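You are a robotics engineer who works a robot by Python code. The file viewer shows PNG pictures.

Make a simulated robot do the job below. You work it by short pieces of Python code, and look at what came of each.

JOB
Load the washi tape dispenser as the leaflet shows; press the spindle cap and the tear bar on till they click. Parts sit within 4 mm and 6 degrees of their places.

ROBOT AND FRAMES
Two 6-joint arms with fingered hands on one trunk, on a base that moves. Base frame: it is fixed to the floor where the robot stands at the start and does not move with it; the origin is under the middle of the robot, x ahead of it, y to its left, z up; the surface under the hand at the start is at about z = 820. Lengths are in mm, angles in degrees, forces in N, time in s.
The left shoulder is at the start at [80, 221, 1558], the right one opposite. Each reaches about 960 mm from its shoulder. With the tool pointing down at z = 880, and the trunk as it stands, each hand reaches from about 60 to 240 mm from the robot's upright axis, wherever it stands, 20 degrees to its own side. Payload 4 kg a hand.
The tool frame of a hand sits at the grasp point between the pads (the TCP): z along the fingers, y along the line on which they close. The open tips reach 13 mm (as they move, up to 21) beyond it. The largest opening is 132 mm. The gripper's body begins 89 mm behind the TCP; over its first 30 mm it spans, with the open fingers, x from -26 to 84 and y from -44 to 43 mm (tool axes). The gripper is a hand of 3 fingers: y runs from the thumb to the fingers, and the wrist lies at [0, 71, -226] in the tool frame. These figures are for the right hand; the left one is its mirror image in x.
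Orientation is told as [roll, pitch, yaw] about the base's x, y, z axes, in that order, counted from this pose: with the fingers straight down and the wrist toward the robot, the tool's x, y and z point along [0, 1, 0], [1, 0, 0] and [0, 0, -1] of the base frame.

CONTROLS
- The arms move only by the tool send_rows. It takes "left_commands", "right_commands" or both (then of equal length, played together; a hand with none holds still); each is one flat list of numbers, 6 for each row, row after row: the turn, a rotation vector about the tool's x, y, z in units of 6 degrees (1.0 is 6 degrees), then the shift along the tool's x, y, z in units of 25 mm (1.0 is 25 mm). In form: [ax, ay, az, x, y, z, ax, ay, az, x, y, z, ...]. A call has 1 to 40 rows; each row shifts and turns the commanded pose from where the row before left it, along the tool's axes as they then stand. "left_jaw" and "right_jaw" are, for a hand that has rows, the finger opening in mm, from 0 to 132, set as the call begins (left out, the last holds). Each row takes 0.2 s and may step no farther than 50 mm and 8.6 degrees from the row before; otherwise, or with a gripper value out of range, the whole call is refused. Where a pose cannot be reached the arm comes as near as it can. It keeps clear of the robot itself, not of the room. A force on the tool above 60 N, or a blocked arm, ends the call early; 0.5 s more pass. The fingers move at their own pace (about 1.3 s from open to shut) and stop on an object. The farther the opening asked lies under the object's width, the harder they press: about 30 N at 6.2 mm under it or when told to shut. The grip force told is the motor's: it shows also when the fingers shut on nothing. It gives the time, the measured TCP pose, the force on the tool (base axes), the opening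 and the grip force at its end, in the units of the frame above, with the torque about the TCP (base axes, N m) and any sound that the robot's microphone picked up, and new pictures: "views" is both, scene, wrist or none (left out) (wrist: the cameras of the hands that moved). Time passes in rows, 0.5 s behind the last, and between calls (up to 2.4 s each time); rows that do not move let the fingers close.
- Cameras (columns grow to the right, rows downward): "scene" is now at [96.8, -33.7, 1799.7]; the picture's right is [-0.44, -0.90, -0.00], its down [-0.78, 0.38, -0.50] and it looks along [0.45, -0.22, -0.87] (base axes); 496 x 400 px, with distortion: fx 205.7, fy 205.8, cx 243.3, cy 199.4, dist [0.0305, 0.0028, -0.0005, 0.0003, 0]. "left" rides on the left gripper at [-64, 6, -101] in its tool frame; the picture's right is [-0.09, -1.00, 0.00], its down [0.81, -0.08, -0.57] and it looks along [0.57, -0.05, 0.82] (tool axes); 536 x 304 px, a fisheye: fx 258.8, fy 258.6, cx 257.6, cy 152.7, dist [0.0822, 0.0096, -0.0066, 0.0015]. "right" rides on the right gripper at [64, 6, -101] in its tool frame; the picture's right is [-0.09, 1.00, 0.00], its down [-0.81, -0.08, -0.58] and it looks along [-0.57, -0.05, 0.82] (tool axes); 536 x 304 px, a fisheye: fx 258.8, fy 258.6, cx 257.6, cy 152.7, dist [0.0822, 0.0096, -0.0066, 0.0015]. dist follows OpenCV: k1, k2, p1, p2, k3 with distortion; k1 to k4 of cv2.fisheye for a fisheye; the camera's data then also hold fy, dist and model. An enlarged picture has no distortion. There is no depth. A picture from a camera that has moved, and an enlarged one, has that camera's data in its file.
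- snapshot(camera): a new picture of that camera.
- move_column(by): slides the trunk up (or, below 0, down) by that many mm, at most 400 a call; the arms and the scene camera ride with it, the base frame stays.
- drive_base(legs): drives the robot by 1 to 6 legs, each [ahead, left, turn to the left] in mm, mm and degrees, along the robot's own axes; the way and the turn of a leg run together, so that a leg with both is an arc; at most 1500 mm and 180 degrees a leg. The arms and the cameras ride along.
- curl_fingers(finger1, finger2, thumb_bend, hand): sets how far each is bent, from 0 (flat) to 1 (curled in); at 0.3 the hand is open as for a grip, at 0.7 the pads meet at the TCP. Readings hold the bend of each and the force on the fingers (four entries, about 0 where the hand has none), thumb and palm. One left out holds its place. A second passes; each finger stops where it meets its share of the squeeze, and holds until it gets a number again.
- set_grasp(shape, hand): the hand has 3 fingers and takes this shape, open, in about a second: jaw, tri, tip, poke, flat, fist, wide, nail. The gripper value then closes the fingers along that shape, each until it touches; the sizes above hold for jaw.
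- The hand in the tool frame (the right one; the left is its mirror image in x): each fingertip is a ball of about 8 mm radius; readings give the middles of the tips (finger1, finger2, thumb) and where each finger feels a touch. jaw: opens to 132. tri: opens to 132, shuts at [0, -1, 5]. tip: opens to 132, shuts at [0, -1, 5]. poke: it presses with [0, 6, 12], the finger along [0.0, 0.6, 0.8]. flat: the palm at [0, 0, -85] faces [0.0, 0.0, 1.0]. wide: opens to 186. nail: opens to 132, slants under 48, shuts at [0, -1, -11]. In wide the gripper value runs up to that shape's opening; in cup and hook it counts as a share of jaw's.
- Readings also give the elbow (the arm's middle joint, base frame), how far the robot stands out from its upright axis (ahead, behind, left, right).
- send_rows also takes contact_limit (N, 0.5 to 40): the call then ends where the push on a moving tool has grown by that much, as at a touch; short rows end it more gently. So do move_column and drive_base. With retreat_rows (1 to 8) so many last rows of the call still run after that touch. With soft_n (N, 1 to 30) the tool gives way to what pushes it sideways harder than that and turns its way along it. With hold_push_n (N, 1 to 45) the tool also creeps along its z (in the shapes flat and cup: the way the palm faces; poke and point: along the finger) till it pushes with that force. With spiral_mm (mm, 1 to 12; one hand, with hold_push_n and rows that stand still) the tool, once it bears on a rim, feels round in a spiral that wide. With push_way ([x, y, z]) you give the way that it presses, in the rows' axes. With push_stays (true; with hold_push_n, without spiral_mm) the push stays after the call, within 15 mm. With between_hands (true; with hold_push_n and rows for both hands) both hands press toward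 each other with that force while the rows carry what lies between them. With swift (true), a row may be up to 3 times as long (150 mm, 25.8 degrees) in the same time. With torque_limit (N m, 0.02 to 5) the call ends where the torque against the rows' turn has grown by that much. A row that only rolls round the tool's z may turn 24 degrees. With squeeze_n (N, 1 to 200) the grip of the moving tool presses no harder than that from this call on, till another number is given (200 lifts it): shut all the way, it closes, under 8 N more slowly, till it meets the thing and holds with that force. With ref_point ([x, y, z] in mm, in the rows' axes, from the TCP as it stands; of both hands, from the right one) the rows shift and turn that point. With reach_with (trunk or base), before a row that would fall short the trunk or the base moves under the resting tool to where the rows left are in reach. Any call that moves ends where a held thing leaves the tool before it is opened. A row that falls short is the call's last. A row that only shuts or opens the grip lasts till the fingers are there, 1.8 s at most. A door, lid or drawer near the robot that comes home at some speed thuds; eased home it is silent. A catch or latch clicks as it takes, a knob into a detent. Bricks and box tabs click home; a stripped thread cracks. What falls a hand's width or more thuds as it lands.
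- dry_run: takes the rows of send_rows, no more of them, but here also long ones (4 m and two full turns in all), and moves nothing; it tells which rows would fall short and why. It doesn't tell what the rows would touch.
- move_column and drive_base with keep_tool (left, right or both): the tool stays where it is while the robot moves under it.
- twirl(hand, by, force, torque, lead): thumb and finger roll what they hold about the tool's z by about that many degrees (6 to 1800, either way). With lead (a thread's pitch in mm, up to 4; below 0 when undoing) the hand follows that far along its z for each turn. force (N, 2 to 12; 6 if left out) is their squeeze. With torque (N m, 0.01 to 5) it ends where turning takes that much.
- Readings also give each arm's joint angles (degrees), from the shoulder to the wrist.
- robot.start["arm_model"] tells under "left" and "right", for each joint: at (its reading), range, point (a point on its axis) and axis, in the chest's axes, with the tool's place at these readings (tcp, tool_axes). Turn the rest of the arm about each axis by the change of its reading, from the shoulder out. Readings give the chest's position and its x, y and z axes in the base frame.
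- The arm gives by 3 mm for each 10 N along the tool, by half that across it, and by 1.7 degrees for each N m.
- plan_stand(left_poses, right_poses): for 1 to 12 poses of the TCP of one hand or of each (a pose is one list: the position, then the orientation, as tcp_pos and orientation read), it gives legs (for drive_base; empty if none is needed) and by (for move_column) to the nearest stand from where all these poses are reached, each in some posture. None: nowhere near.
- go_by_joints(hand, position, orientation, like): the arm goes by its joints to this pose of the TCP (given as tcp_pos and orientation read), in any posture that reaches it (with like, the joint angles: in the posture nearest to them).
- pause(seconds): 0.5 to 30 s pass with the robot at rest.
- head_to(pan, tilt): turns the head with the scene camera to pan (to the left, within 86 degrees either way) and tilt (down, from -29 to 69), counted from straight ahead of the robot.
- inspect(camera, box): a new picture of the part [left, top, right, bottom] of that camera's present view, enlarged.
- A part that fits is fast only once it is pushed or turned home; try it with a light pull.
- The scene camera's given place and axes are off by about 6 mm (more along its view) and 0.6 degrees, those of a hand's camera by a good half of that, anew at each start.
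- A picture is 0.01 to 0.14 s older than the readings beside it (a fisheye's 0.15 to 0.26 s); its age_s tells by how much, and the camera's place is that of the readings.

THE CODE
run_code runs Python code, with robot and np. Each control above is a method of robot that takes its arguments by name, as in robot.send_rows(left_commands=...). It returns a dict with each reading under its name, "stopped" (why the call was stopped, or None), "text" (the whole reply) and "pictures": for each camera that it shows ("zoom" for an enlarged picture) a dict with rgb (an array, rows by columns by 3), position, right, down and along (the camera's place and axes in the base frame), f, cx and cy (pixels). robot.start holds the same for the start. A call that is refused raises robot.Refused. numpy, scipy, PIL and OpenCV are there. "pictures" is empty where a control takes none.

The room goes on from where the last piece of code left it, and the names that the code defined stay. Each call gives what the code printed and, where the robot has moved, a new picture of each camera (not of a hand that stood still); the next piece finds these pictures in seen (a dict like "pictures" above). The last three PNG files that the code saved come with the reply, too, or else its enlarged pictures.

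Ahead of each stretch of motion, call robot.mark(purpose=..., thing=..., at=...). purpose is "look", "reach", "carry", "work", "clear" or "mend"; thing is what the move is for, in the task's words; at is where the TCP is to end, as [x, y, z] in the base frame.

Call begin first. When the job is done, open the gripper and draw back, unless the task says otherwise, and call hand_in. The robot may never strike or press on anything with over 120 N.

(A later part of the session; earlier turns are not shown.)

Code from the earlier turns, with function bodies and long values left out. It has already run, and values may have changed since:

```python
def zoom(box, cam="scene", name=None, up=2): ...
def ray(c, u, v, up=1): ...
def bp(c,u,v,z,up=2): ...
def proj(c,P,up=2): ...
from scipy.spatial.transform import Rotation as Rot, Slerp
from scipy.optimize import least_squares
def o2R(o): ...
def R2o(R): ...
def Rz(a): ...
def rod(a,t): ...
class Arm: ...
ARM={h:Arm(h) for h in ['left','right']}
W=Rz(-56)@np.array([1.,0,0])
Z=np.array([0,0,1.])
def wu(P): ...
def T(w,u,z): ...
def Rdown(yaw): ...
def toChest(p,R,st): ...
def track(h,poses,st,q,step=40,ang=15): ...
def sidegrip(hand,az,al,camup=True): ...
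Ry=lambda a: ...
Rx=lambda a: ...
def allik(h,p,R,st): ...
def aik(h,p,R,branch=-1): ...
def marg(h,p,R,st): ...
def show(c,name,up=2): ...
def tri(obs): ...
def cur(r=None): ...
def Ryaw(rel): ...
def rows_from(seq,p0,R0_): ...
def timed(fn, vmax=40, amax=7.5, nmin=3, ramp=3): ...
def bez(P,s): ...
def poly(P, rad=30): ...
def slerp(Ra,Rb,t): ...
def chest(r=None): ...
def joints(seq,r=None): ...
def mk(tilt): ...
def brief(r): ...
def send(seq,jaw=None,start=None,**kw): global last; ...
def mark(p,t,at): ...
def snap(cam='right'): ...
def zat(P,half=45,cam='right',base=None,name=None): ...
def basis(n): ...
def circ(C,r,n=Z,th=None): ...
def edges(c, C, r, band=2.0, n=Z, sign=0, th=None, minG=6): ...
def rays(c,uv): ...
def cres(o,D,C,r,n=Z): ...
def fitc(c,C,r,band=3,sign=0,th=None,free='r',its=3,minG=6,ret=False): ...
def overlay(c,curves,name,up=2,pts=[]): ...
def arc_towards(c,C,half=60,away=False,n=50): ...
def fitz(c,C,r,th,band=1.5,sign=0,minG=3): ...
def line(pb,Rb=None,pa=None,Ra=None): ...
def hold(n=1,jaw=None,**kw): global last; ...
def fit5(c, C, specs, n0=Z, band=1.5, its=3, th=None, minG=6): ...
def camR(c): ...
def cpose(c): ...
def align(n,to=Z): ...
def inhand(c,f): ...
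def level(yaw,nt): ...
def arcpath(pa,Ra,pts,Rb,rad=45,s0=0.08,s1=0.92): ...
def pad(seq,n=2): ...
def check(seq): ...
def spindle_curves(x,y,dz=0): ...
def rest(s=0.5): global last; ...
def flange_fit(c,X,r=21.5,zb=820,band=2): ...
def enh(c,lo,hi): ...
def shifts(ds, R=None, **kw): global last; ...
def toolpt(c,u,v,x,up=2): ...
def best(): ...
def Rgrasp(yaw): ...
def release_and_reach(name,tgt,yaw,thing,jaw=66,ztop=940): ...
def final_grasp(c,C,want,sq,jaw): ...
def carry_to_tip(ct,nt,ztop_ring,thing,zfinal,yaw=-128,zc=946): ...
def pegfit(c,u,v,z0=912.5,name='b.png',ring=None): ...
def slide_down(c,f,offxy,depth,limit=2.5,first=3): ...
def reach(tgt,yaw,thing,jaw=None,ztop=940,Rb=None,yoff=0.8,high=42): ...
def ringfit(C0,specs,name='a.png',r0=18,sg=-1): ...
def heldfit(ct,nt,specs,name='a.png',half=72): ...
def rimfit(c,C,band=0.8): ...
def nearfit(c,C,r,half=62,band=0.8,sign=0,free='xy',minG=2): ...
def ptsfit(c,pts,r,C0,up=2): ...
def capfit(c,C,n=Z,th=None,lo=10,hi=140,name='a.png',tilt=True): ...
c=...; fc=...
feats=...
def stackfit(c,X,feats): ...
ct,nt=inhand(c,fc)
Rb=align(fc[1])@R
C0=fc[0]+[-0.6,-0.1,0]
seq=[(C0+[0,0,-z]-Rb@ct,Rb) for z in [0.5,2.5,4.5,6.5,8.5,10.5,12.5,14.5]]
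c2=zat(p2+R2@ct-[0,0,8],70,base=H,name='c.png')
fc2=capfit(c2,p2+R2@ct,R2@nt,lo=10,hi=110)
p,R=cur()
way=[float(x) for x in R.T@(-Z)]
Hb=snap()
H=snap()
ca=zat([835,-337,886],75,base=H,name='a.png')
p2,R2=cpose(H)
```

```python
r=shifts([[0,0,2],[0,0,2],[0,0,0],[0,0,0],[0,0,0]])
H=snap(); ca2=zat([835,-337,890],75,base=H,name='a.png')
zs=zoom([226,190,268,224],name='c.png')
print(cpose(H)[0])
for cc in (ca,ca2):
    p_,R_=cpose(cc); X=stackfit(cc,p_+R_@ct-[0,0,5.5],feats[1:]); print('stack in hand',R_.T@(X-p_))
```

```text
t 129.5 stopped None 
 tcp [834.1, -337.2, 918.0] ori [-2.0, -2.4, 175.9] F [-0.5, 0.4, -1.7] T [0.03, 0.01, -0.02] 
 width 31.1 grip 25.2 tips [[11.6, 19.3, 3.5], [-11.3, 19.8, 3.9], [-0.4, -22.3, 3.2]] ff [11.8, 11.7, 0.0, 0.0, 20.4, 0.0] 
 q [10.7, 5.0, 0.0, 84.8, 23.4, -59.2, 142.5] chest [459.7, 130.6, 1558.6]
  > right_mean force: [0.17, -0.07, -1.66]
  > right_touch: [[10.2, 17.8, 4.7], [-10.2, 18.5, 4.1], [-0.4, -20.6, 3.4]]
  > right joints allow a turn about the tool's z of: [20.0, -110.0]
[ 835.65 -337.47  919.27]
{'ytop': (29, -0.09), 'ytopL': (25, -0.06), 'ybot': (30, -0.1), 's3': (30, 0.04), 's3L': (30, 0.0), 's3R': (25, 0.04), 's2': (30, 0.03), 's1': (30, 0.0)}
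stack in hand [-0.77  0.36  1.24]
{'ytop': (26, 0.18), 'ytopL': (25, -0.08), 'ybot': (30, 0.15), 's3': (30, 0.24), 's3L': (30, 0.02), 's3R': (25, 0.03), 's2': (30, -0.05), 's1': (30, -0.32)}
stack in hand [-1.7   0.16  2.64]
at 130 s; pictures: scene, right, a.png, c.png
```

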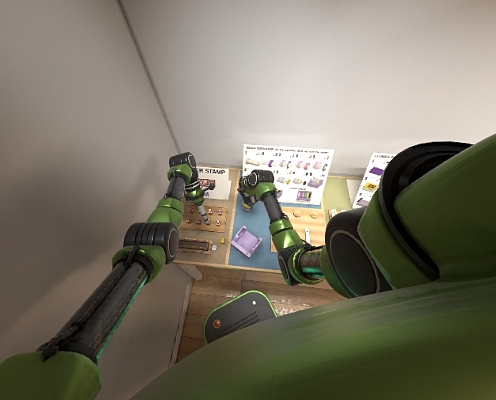

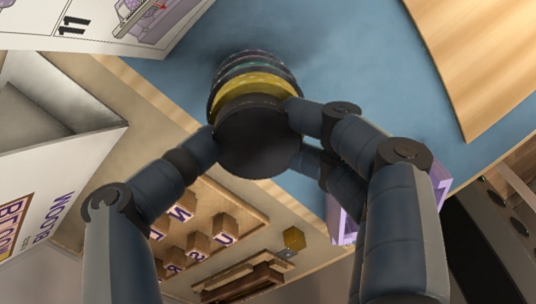

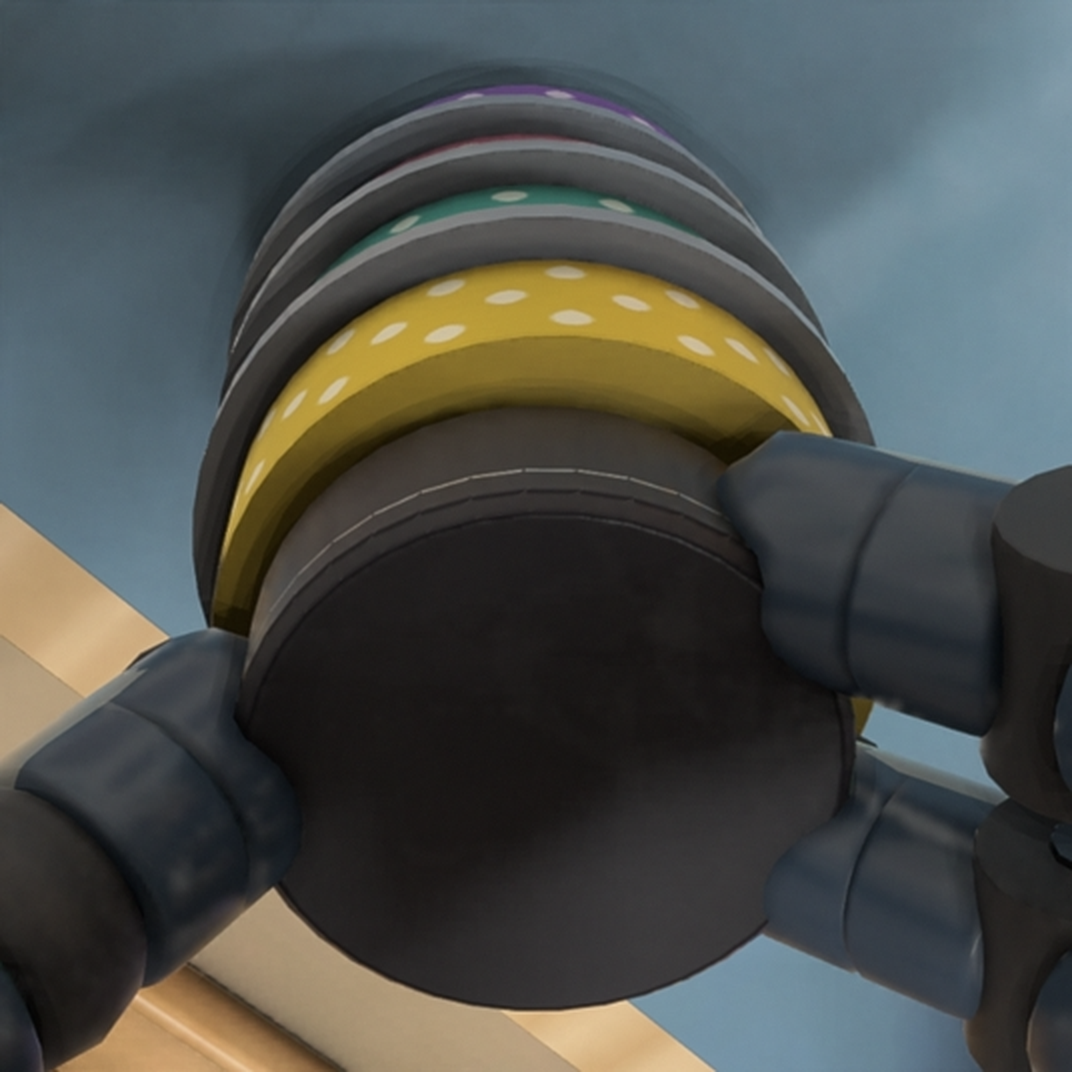

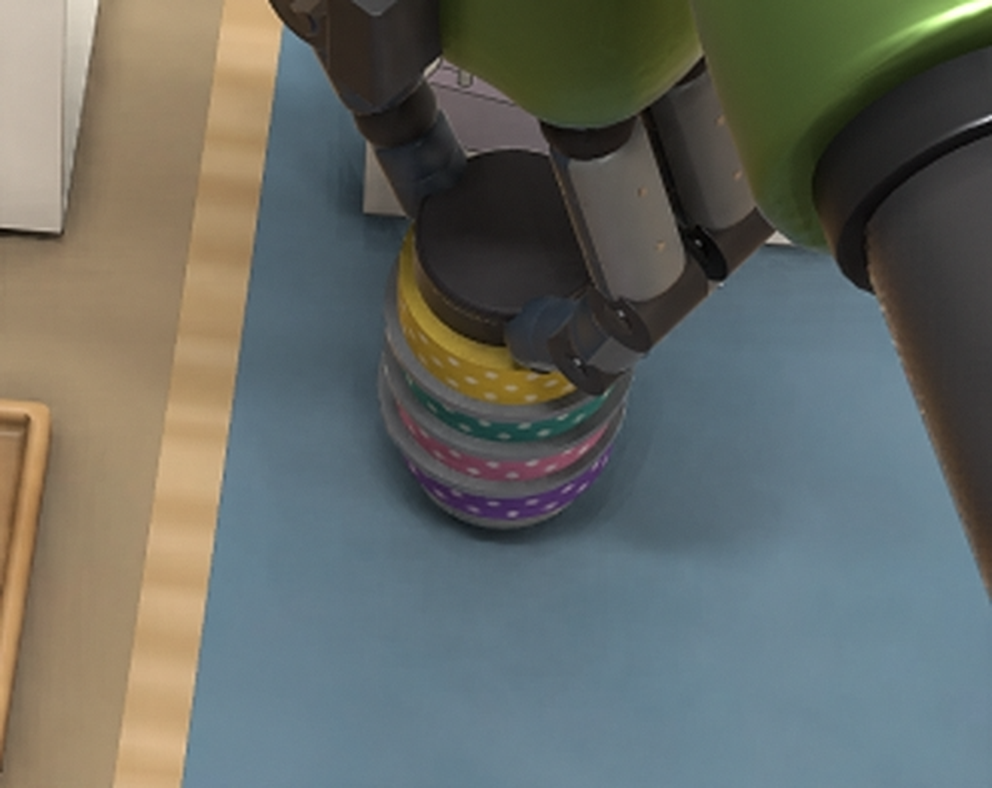

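```python
r=shifts([[0,0,-2],[0,0,-2],[0,0,0]],contact_limit=4)
SPC0=np.array([835.2,-337.6,868.0]); STC=np.array([722.3,-203.8,866.])
for al in (20,):
  for az in (-12,-22,-32):
    Ri=sidegrip('right',az,al); Rf=Ry(-90)@sidegrip('right',180,al)
    pa,Ra=cur(); pre=SPC0-Ri[:,2]*40
    def fn(s):
        return bez([pa,pa+[0,0,25]-Ri[:,2]*35,pre-Ri[:,2]*25,pre],s),slerp(Ra,Ri,s)
    seq=timed(fn,amax=8.2); J=joints(seq); print('az',az,len(seq),J[-1],J.min(0)[3:6],J.max(0)[3:6])
    path=poly([SPC0,SPC0+[0,0,75],STC+[0,0,75],STC],40)
    seq2=timed(lambda s:(path(s),slerp(Ri,Rf,float(np.clip((s-0.15)/0.65,0,1)))),amax=8.2)
    J=joints(seq+seq2)[len(seq):]; print(' turn',np.degrees(Rot.from_matrix(Rf@Ri.T).as_rotvec()),len(seq2)); print(J[::3])
```

```text
t 130.5 stopped None 
 tcp [836.2, -338.2, 916.1] ori [-2.0, -2.4, 175.9] F [0.7, -0.3, -0.9] T [0.01, 0.02, 0.02] 
 width 31.1 grip 24.8 tips [[11.6, 19.3, 3.5], [-11.3, 19.8, 3.9], [-0.4, -22.3, 3.2]] ff [12.0, 11.9, 0.0, 0.0, 20.4, 0.0] 
 q [10.5, 5.1, 0.0, 84.1, 23.5, -58.6, 142.3] chest [459.7, 130.7, 1558.6]
  > right_touch: [[10.8, 18.3, 3.6], [-9.6, 18.4, 4.8], [-0.2, -20.5, 3.4]]
  > right joints allow a turn about the tool's z of: [20.0, -110.0]
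az -12 15 [ 36.35  -1.2   56.87  76.84 -82.38 -20.42   0.  ] [ 24.53 -82.38 -20.42] [ 78.15 -50.   139.55]
 turn [ 120.95  -12.71 -120.95] 26
[[ 31.2    3.31  51.46  79.79 -78.05 -20.45   0.  ]
 [ 28.81  -6.52  70.74  87.7  -72.33  -1.7    0.01]
 [ 21.42 -15.59  81.49 103.37 -54.26  11.49   0.01]
 [  8.81 -22.08  88.95 128.37 -30.66  11.83   0.  ]
 [ -5.7  -25.52  95.67 206.58 -15.07 -42.72   0.  ]
 [-16.   -26.42 101.83 273.07 -30.38 -87.39   0.  ]
 [-19.8  -26.13 107.27 296.09 -48.08 -89.76   0.01]
 [-18.03 -25.5  110.43 312.   -60.93 -84.64   0.  ]
 [-15.8  -23.57 101.49 316.67 -59.74 -75.23   0.  ]]
az -22 15 [ 31.24  -7.15  63.07  84.82 -70.09 -18.12   0.  ] [ 24.13 -70.09 -18.12] [ 84.87 -43.68 140.03]
 turn [ 115.23  -22.4  -115.23] 25
[[ 26.99  -2.15  57.81  87.21 -66.57 -18.13   0.  ]
 [ 22.93 -10.92  75.68  93.58 -57.86  -0.35   0.01]
 [ 12.69 -18.37  85.36 112.15 -37.2    8.86   0.  ]
 [ -0.87 -22.82  91.89 160.18 -15.97 -14.22   0.  ]
 [-12.7  -24.64  97.92 255.5  -21.51 -86.46   0.  ]
 [-19.08 -24.96 103.58 285.71 -39.88 -95.09   0.  ]
 [-20.04 -25.01 108.59 302.63 -54.83 -90.72   0.01]
 [-16.2  -24.96 110.38 317.02 -63.94 -82.75   0.  ]
 [-15.8  -22.91  98.75 315.8  -58.24 -73.55   0.  ]]
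az -32 14 [ 23.01 -11.45  66.99  95.35 -55.05 -18.55   0.  ] [ 23.75 -57.84 -18.55] [ 95.35 -34.16 140.35]
 turn [ 109.16  -31.3  -109.16] 24
[[  20.73   -6.1    61.95   96.55  -53.14  -18.41    0.02]
 [  15.08  -13.85   79.04  101.61  -41.66   -1.35    0.01]
 [   3.14  -19.48   87.92  130.16  -20.28   -2.99    0.01]
 [  -9.12  -22.15   93.82  230.8   -14.27  -79.31    0.01]
 [ -17.4   -23.07   99.51  275.58  -31.96 -101.53    0.  ]
 [ -20.57  -23.49  104.99  293.84  -48.17  -98.      0.01]
 [ -19.43  -24.31  109.62  308.03  -60.06  -89.78    0.  ]
 [ -15.78  -24.7   106.82  318.23  -62.83  -78.49    0.  ]]
at 130 s; pictures: scene, right
```

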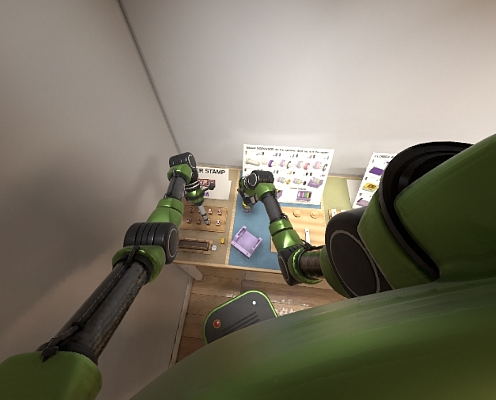

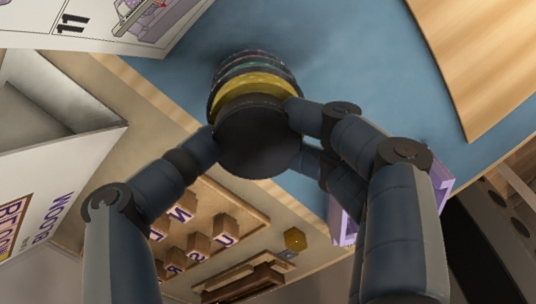

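```python
def handpts(wd):
    t=wd/2+8.5; k=(wd-66)/66
    out=[]
    for x,s in [(12,1),(-12,1),(0,-1)]:
        ch=np.array([[x,s*t,5],[x,s*(50+15*k),-16-4*k],[x,s*(56-3*k),-52],[x,s*34,-98]],float)
        for a,b,ra,rb in zip(ch[:-1],ch[1:],[8.5,10,12],[10,12,13]):
            for u in np.linspace(0,1,5): out.append(np.r_[a+(b-a)*u,ra+(rb-ra)*u])
    for p_,r_ in [([0,0,-122],38),([0,15,-160],42),([0,45,-195],45),([0,71,-226],58),([66,6,-104],22),([40,6,-135],12)]: out.append(np.r_[p_,r_])
    return np.array(out)
def dcyl(P,c,r,z0,z1):
    dr=np.hypot(P[:,0]-c[0],P[:,1]-c[1])-r; dz=np.maximum(z0-P[:,2],P[:,2]-z1)
    return np.where((dr>0)&(dz>0),np.hypot(dr,dz),np.maximum(dr,dz))
def dbox(P,lo,hi):
    d=np.maximum(np.array(lo)-P,P-np.array(hi)); return np.linalg.norm(np.clip(d,0,None),axis=1)+np.minimum(d.max(1),0)
def dstand(P):
    return np.minimum.reduce([dbox(P,[667,-238,820],[682,-160,878]),dbox(P,[763,-238,820],[778,-160,878]),dbox(P,[667,-155,820],[778,-136,856]),dbox(P,[667,-238,820],[778,-136,830])])
def dleaf(P):
    n=-np.cos(np.radians(29))*W+np.sin(np.radians(29))*Z; return (P-T(805,0,824))@n
def clear(seq,wd,spin=True):
    Hh=handpts(wd); out=[]
    for p,R in seq:
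        P=p+Hh[:,:3]@R.T; rr=Hh[:,3]
        out.append([(dcyl(P,SPC0,28,821,919)-rr).min() if spin else 99,(dstand(P)-rr).min(),(dleaf(P)-rr).min(),(P[:,2]-rr).min()-828])
    return np.array(out)
AZ,AL=-24,20
Ri=sidegrip('right',AZ,AL); Rf=Ry(-90)@sidegrip('right',180,AL)
pa,Ra=cur(); grasp=SPC0-Ri@np.array([0,0.7,5.0]); pre=grasp-Ri[:,2]*32
def fn(s): return bez([pa,pa+[0,0,22]-Ri[:,2]*12,pre+[0,0,38]-Ri[:,2]*22,pre],s),slerp(Ra,Ri,float(np.clip((s-0.04)/0.9,0,1)))
seqA=timed(fn,amax=8.0); J=joints(seqA); print(len(seqA)); print(np.c_[clear(seqA,82),J[:,3:6]])
print('at grasp',clear([(grasp,Ri)],82))
cch,Rc=chest()
qi=joints(seqA+[(grasp+[0,0,60],Ri)])[-1,:6]; qf=aik('right',Rc.T@(STC+[0,0,60]-cch),Rc.T@Rf); qf,_=ARM['right'].ik(Rc.T@(STC+[0,0,60]-cch),Rc.T@Rf,qf); print(qi,qf)
for bump in (0,15,30):
    def Rq(t):
        q=qi+(qf-qi)*t; q[4]+=bump*np.sin(np.pi*t); return Rc@ARM['right'].fk(q)[1]
    path=poly([grasp,grasp+[0,0,70],STC+[0,0,85],STC+[0,0,55]],35)
    seqB=timed(lambda s:(path(s),Rq(float(np.clip((s-0.12)/0.8,0,1)))),amax=8.0)
    J=joints(seqA+seqB)[len(seqA):]; ax=np.array([R@Ri.T@Z for p,R in seqB])
    print(bump,len(seqB),J.min(0),J.max(0),'max step',np.abs(np.diff(J[:,:6],axis=0)).max(0),'axis z min',ax[:,2].min(),clear(seqB,50,False).min(0))
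```

```text
15
[[ 11.77  84.87  60.74  77.38  23.87 -58.42 140.81]
 [  9.93  86.68  66.38  80.29  24.93 -56.58 136.02]
 [  7.71  89.34  75.    79.77  27.26 -53.53 127.96]
 [  7.03  91.94  83.6   78.49  30.68 -50.28 118.64]
 [  7.18  94.44  91.97  76.54  35.45 -47.14 107.75]
 [  7.42  96.74  99.88  74.    41.75 -44.49  95.06]
 [  7.45  98.33 101.53  70.92  49.51 -42.82  80.58]
 [  7.67  97.64  99.8   67.37  58.2  -42.62  64.76]
 [  8.96  86.05  97.57  63.39  66.79 -44.17  48.55]
 [ 12.    73.44  94.77  59.01  74.19 -47.42  32.97]
 [ 16.14  59.95  91.29  54.25  79.76 -52.01  18.57]
 [ 19.77  45.53  87.02  49.12  83.42 -57.41   5.37]
 [ 22.43  30.9   79.16  43.61  85.44 -63.04  -6.99]
 [ 20.76  20.93  73.31  39.73  86.06 -66.69 -15.02]
 [ 18.78  13.28  66.2   31.17  86.99 -66.9  -18.13]]
at grasp [[12.47 20.85 38.59 20.22]]
[ 26.23  -9.02  74.69  83.98 -64.93  -6.99] [-15.79 -25.39 110.74 -40.74 -65.26 -80.84]
0 28 [-15.79 -25.62  60.23 -40.98 -81.3  -85.6    0.  ] [ 29.26  -4.02 114.56  88.48 -64.3  -13.67   0.01] max step [5.54 2.11 6.42 6.95 2.42 4.79] axis z min -0.06432985125520603 [99.   28.97 52.46 33.54]
15 29 [-15.79 -25.88  60.15 -40.98 -66.23 -88.6    0.  ] [ 26.22  -3.99 114.79  88.5  -58.9  -13.58   0.01] max step [6.34 2.36 6.75 7.56 2.63 5.37] axis z min -0.2061628731356259 [99.   28.81 52.35 33.32]
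30 30 [-15.79 -27.31  60.16 -40.98 -66.24 -98.04   0.  ] [ 26.22  -4.   114.86  88.5  -39.16 -13.5    0.01] max step [6.99 2.56 6.98 8.83 5.57 7.15] axis z min -0.3837247789136104 [99.   20.83 52.37 33.35]
at 130 s; pictures: none, as the robot has not moved
```

```python
AZ,AL=-19,20
Ri=sidegrip('right',AZ,AL); Rf=Ry(-90)@sidegrip('right',180,AL)
pa,Ra=best(); grasp=SPC0-Ri@np.array([0,0.7,5.0]); pre=grasp-Ri[:,2]*26
def fn(s): return bez([pa,pa+[0,0,22]-Ri[:,2]*12,pre+[0,0,38]-Ri[:,2]*26,pre],s),slerp(Ra,Ri,float(np.clip((s-0.04)/0.9,0,1)))
seqA=pad(timed(fn,amax=7.5,ramp=4),4); check(seqA); print(clear(seqA,88).min(0))
d=robot.dry_run(right_commands=rows_from(seqA,pa,Ra)); print(d['text'])
if d['text'].startswith('every row'):
    mark("clear","spindle cap",pa)
    hold(1,jaw=88)
    mark("reach","loaded spindle",grasp)
    r=send(seqA,start=(pa,Ra))
    H=snap(); cS=zat(SPC0,135,base=H,name='a.png'); print(pre,cpose(H)[0])
    zs=zoom([220,185,290,255],name='b.png')
```

```text
rows 21 margins [74.72 51.09 51.44 80.88 41.51 30.74] err 0.01728920498933356 min|q6| 45.9555108041598
[ 9.1  16.37 55.14 29.12]
every row is in reach
right fingertips at the last pose, as now bent (base frame): [[807.0, -349.0, 888.0], [800.0, -346.0, 865.0], [816.0, -307.0, 877.0]]
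t 132.0 stopped None 
 tcp [836.0, -338.2, 916.3] ori [-2.0, -2.4, 175.9] F [0.3, 0.3, -0.3] T [-0.02, 0.01, 0.02] 
 width 87.6 grip 0.1 tips [[12.3, 52.7, 4.9], [-12.1, 51.0, 4.9], [-0.1, -52.5, 4.7]] ff [0.0, 0.0, 0.0, 0.1, 0.1, 0.1] 
 q [10.6, 5.1, 0.0, 84.1, 23.5, -58.7, 142.4] chest [459.6, 130.8, 1558.6]
  > right_mean force: [0.08, 0.05, -0.05]
  > right joints allow a turn about the tool's z of: [20.0, -110.0]
t 136.3 stopped None 
 tcp [805.9, -326.6, 877.6] ori [70.0, -0.1, -109.0] F [-0.2, 0.9, -0.6] T [-0.03, 0.01, 0.0] 
 width 88.0 grip 0.1 tips [[12.3, 52.7, 4.9], [-11.9, 52.4, 5.2], [-0.1, -52.5, 4.7]] ff [0.0, 0.0, 0.1, 0.1, 0.0, 0.1] 
 q [31.9, -4.8, 0.0, 60.5, 82.9, -73.1, -18.8] chest [458.7, 131.8, 1558.8]
  > right_mean force: [-0.06, 0.16, -0.32]
  > right joints allow a turn about the tool's z of: [100.0, -220.0]
[ 807.88 -327.45  878.6 ] [ 807.66 -326.98  879.52]
at 136 s; pictures: scene, right, a.png, b.png
```

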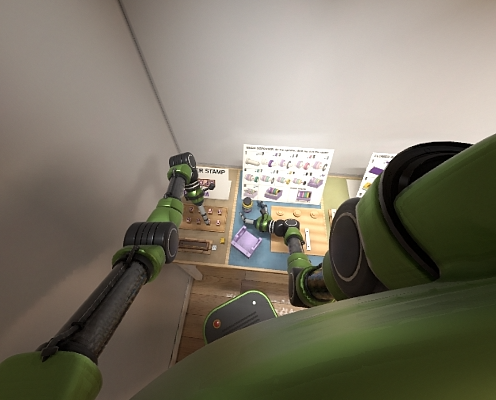

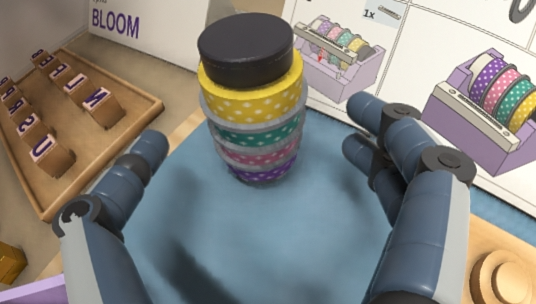

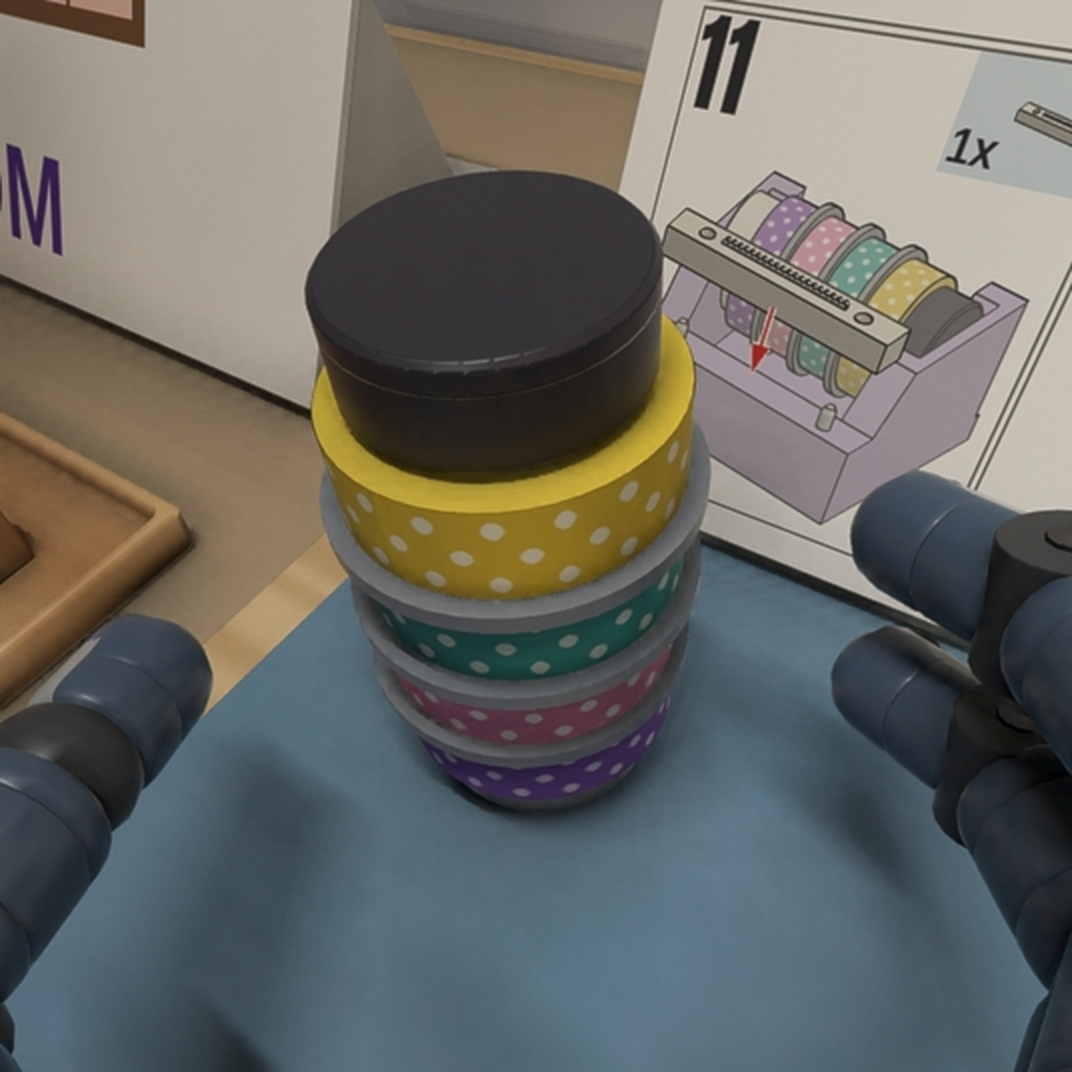

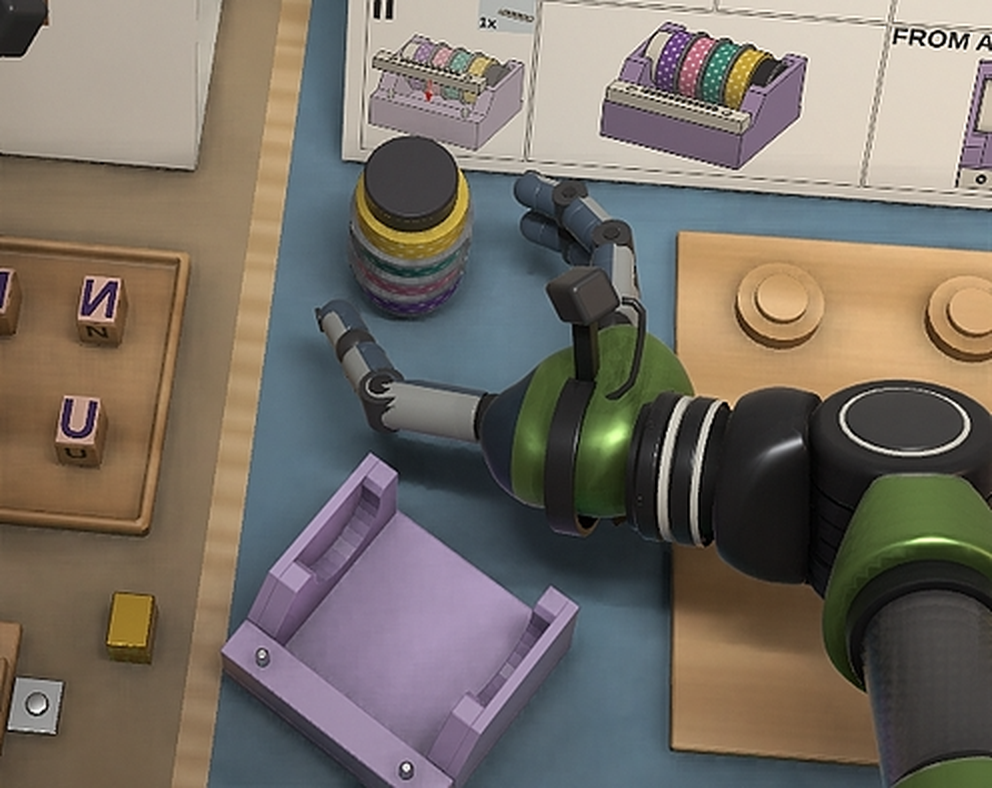

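```python
cS2=zat(SPC0+[0,0,22],100,base=H)
pts=[(305,300),(662,243),(520,170),(410,372),(480,376),(570,352),(380,205),(620,195)]
Cr,e=ptsfit(cS,pts,20.8,[835,-337,917]); print(Cr,e)
ce=enh(cS2,10,200)
# rim near arc + flat far arc
def capend(c,C,n,tilt=False):
    C=np.array(C,float); n=np.array(n,float)
    for k in range(4):
        a,b,_=basis(n); d=np.array(c['position'])-C; a0=np.arctan2(d@b,d@a); bd_=[0.8,0.5,0.35,0.3][k]
        u1=edges(c,C,21,bd_,n=n,th=a0+np.radians(np.r_[np.linspace(60,110,15),np.linspace(-110,-60,15)]),minG=2)
        u2=edges(c,C+n*1.2,19.85,bd_,n=n,th=a0+np.radians(np.linspace(150,210,20)),minG=2)
        u3=edges(c,C,21,0.3,n=n,th=a0+np.radians(np.linspace(-45,45,20)),minG=0.6)
        D=[(0,21)+rays(c,u1),(1.2,19.85)+rays(c,u2)]+([(0,21)+rays(c,u3)] if k>1 and len(u3) else [])
        s=least_squares(lambda x:np.concatenate([cres(o,DD,x+n*h,rr,n) for h,rr,o,DD in D]),C,loss='cauchy',f_scale=0.1); C=s.x
    return C,np.median(np.abs(s.fun))
Cc,e=capend(ce,Cr,Z); print('cap rim',Cc,e)
res={}
for nm,dz,rr in [('ytop',-14.5,24.85),('s3top',-29.5,28.1),('s3bot',-32.5,28.1),('s2top',-47.5,28.1),('s2bot',-50.5,28.1),('s1top',-65.5,28.1),('s1bot',-68.5,28.1)]:
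    z=fitz(ce,[Cc[0],Cc[1],Cc[2]+dz],rr,arc_towards(cS2,Cc,50),band=1.0,minG=1.0); res[nm]=z[0]; print(nm,np.round(z,2),round(z[0]-Cc[2],2))
overlay(ce,[circ(Cc,21),circ(Cc+[0,0,1.2],19.85)]+[circ([Cc[0],Cc[1],z],24.85 if k=='ytop' else 28.1) for k,z in res.items()],'a.png')
```

```text
[ 834.48 -335.57  918.32] [-0.02 -0.22  0.61  0.    0.34 -0.18 -0.42 -0.15]
cap rim [ 835.96 -335.8   917.2 ] 0.05306000690171153
ytop [901.68  50.     0.2 ] -15.52
s3top [886.47  50.     0.2 ] -30.73
s3bot [883.39  50.     0.25] -33.8
s2top [868.56  50.     0.19] -48.64
s2bot [865.43  50.     0.3 ] -51.77
s1top [852.05  50.     0.3 ] -65.15
s1bot [848.99  50.     0.31] -68.21
at 136 s; pictures: a.png
```

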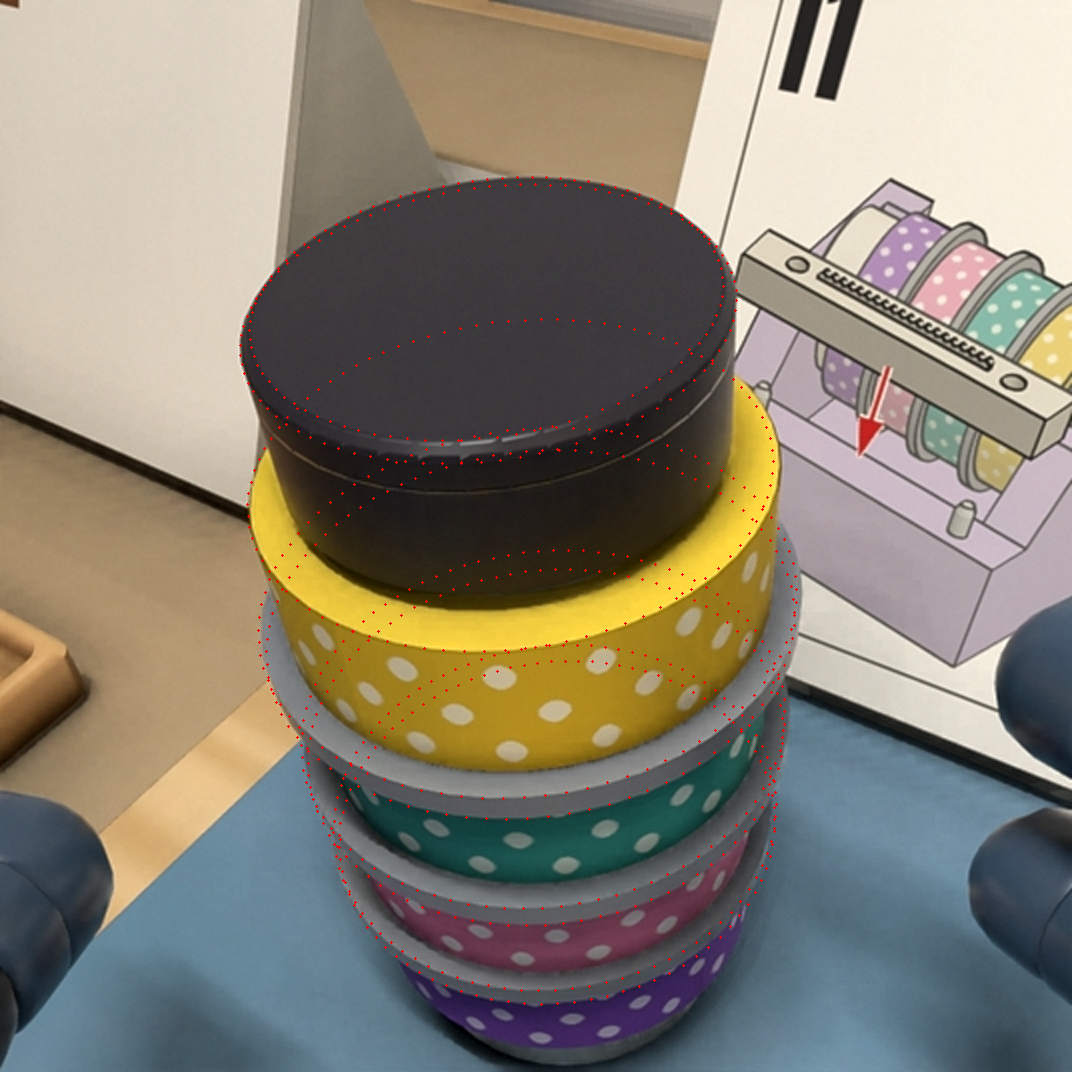

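```python
p,R=cpose(H); G=np.array([835.9,-335.8,867.8]); tg=G-R@np.array([0,0.7,4.8]); print(tg-p)
seq=pad(timed(line(tg,R,p,R),vmax=6,ramp=2),1)
r=send(seq,start=(p,R),jaw=72,contact_limit=3)
if not r['stopped']:
    r=hold(2,jaw=38,squeeze_n=20)
    H=snap(); cG=zat(G+[0,0,18],125,base=H,name='a.png'); print(cpose(H)[0],tg)
    zs=zoom([228,192,278,234],name='b.png')
```

```text
[ 24.21  -6.7  -10.07]
t 138.0 stopped None 
 tcp [829.8, -333.0, 867.7] ori [70.1, 0.0, -109.1] F [0.2, 0.1, -0.9] T [-0.01, 0.05, 0.02] 
 width 71.8 grip 0.1 tips [[12.2, 43.7, 4.8], [-12.0, 43.3, 5.5], [0.5, -44.3, 3.7]] ff [0.1, 0.1, 0.0, 0.2, 0.0, 0.0] 
 q [28.7, -0.3, 0.0, 53.3, 85.6, -70.2, -21.3] chest [459.0, 131.5, 1558.8]
  > right joints allow a turn about the tool's z of: [90.0, -220.0]
t 139.2 stopped None 
 tcp [829.7, -333.3, 868.0] ori [70.0, -0.1, -109.0] F [0.3, -0.1, 1.1] T [-0.03, 0.08, -0.01] 
 width 43.1 grip 19.8 tips [[11.7, 29.2, 5.1], [-12.5, 28.8, 5.9], [-0.1, -27.1, 3.3]] ff [8.9, 9.2, 0.0, 0.1, 18.0, 0.1] 
 q [28.7, -0.3, 0.0, 53.3, 85.5, -70.2, -21.3] chest [458.8, 131.8, 1558.8]
  > right_mean force: [0.11, 0.18, 0.34]
  > right_touch: [[10.9, 25.9, 4.0], [-12.3, 27.0, 7.2], [-0.2, -23.9, 2.9]]
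  > right joints allow a turn about the tool's z of: [90.0, -220.0]
[ 830.24 -332.91  868.73] [ 831.87 -333.67  869.45]
at 139 s; pictures: scene, right, a.png, b.png
```

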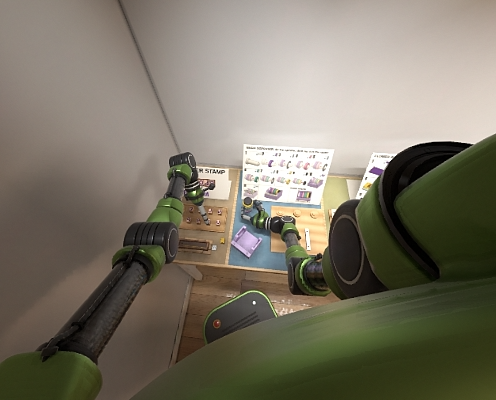

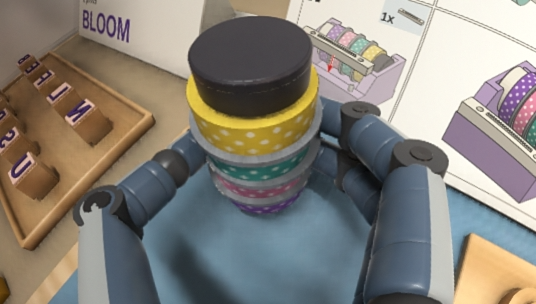

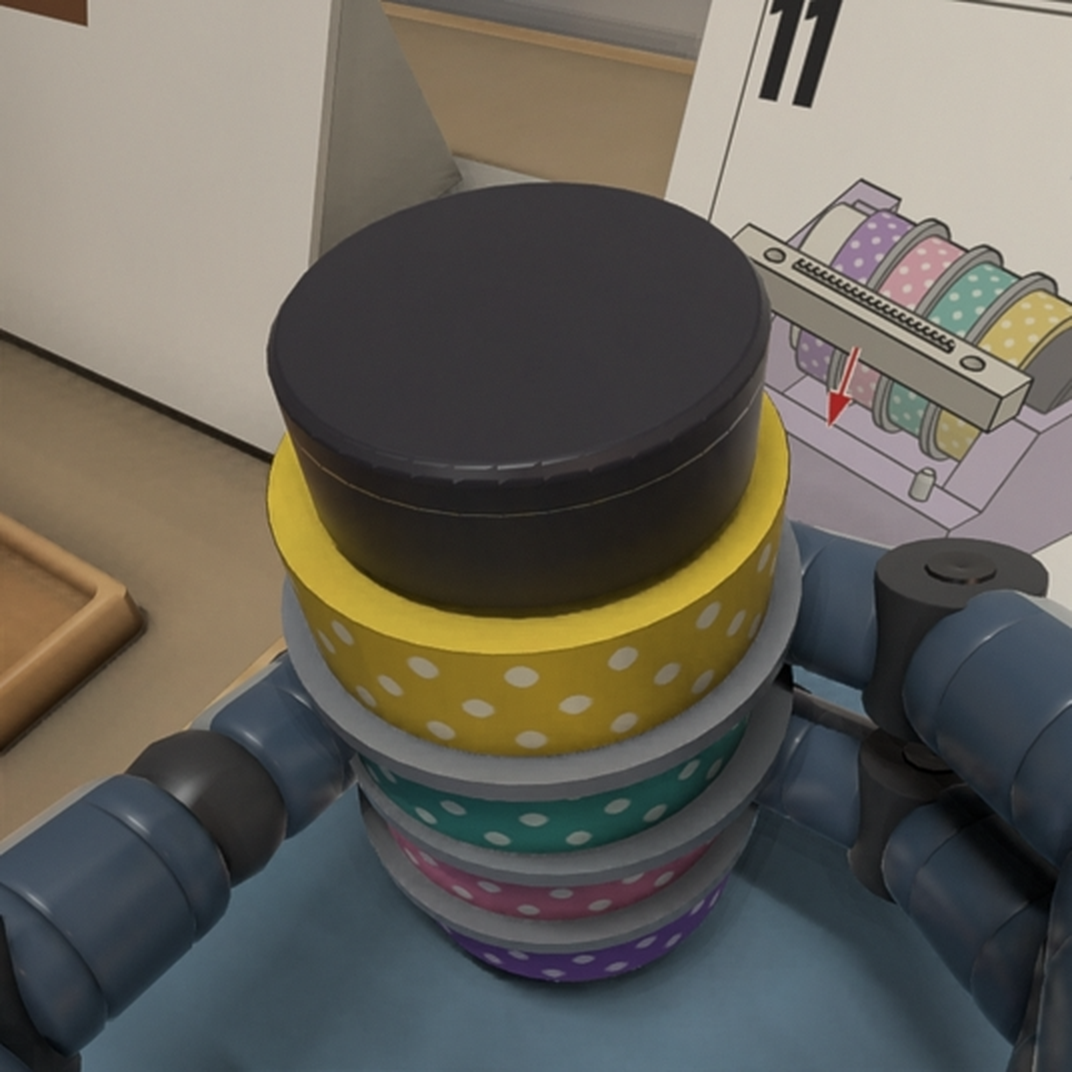

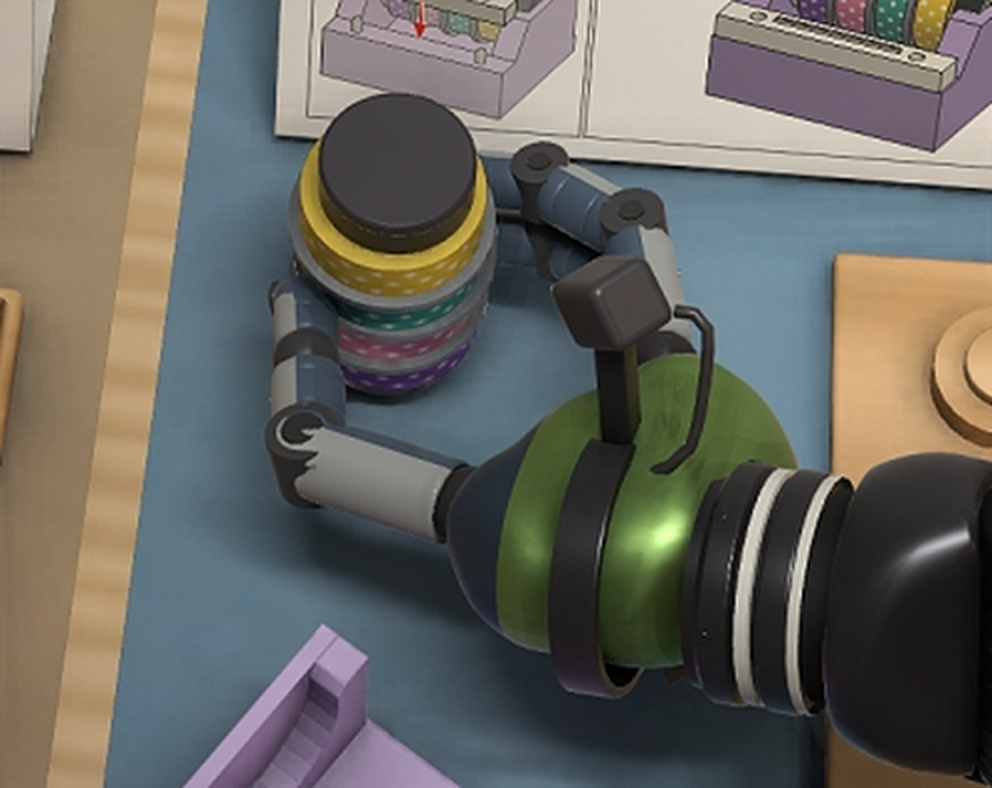

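```python
def asmfit(c,C,n,name=None,lo=10,hi=200,b0=1.0,use_rings=True,hs=(15.0,30.0,48.0,66.0)):
    ce=enh(c,lo,hi); C=np.array(C,float); n=np.array(n,float)/np.linalg.norm(n)
    for k in range(5):
        a,b,_=basis(n); d=np.array(c['position'])-C; a0=np.arctan2(d@b,d@a); bd_=max(0.3,b0*[1,0.7,0.5,0.35,0.3][k])
        A=lambda lo_,hi_,m: a0+np.radians(np.linspace(lo_,hi_,m))
        F=[(0,21,np.r_[A(70,110,15),A(-110,-70,15)],bd_,2,1.0),(1.2,19.85,A(145,215,24),bd_,2,1.0)]
        if k>1: F.append((0,21,A(-50,50,24),0.3,0.5,0.6))
        if use_rings:
            F+=[(-hs[0],24.85,A(-80,80,30),max(bd_,1.0),1.5,0.12)]+[(-h-3,28.1,A(-50,50,20),max(bd_,1.0),1.5,0.12) for h in hs[1:]]
        D=[]
        for h,rr,th,bb,mg,wt in F:
            uv=edges(ce,C+n*h,rr,bb,n=n,th=th,minG=mg)
            if len(uv): D.append((h,rr,wt)+rays(c,uv))
        def nn(x): v=n+a*x[3]+b*x[4]; return v/np.linalg.norm(v)
        s=least_squares(lambda x:np.concatenate([wt*cres(o,DD,x[:3]+nn(x)*h,rr,nn(x)) for h,rr,wt,o,DD in D]),np.r_[C,0,0],loss='cauchy',f_scale=0.1,x_scale=[1,1,1,.02,.02]); C=s.x[:3]; n=nn(s.x)
    print('  res',[(h,len(DD),round(float(np.median(cres(o,DD,C+n*h,rr,n))),2)) for h,rr,wt,o,DD in D])
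    if name: overlay(ce,[circ(C,21,n),circ(C+n*1.2,19.85,n),circ(C-n*hs[0],24.85,n)]+[circ(C-n*(h+3),28.1,n) for h in hs[1:]]+[circ(C-n*96,21,n)],name)
    return C,n
print('upright check',asmfit(cS2,Cc,Z))
Cr,e=ptsfit(cG,[(267,355),(770,310),(560,183),(400,470),(500,479),(620,458),(400,217),(700,220)],20.8,[835,-336,917]); print(Cr,e)
fa=asmfit(cG,Cr,Z,'b.png'); print(fa,inhand(cG,fa))
ct,nt=inhand(cG,fa)
mark("carry","loaded spindle",STC)
r=shifts([[0,0,3],[0,0,7],[0,0,10],[0,0,10],[0,0,7],[0,0,3],[0,0,0],[0,0,0]])
H=snap(); p,R=cpose(H); cL=zat(p+R@(ct-nt*30),125,base=H,name='c.png')
fa=asmfit(cL,p+R@ct,R@nt,'a.png',b0=1.5); print(fa,inhand(cL,fa))
```

```text
res [(0, 30, -0.02), (1.2, 24, -0.0), (0, 24, -0.02), (-15.0, 30, 0.42), (-33.0, 20, 0.32), (-51.0, 20, 0.15), (-69.0, 20, -0.62)]
upright check (array([ 835.56, -335.73,  917.47]), array([ 0.01, -0.  ,  1.  ]))
[ 833.33 -336.07  917.07] [ 0.1   0.09  0.49 -0.14 -0.03  0.16 -0.27 -0.43]
  res [(0, 30, 0.04), (1.2, 24, -0.01), (0, 24, 0.0), (-15.0, 30, -0.41), (-33.0, 20, -0.37), (-51.0, 20, -0.27), (-69.0, 20, -0.3)]
(array([ 833.79, -336.15,  916.59]), array([ 0.  , -0.01,  1.  ])) (array([ 46.45,   1.97, -12.34]), array([ 0.94,  0.01, -0.34]))
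t 140.9 stopped None 
 tcp [831.2, -335.2, 908.3] ori [70.0, 0.0, -109.0] F [-0.7, 0.4, -1.2] T [0.01, 0.04, 0.02] 
 width 42.5 grip 20.0 tips [[11.7, 29.2, 5.1], [-12.5, 28.8, 5.9], [-0.1, -27.1, 3.3]] ff [9.0, 8.9, 0.0, 0.2, 17.7, 0.0] 
 q [28.7, -5.2, 0.0, 67.2, 82.4, -71.1, -11.9] chest [459.0, 131.5, 1558.8]
  > right_mean force: [0.19, -0.12, -1.18]
  > right_touch: [[10.9, 25.5, 3.5], [-12.0, 25.5, 7.0], [0.0, -23.8, 2.8]]
  > right joints allow a turn about the tool's z of: [90.0, -230.0]
  res [(0, 30, 0.03), (1.2, 24, -0.0), (0, 24, -0.03), (-15.0, 30, -0.47), (-33.0, 20, -0.24), (-51.0, 20, -0.3), (-69.0, 20, -0.5)]
(array([ 833.2 , -337.24,  956.73]), array([-0.01, -0.01,  1.  ])) (array([ 46.06,   2.09, -13.08]), array([ 0.94,  0.01, -0.35]))
at 141 s; pictures: scene, right, b.png, c.png, a.png
```

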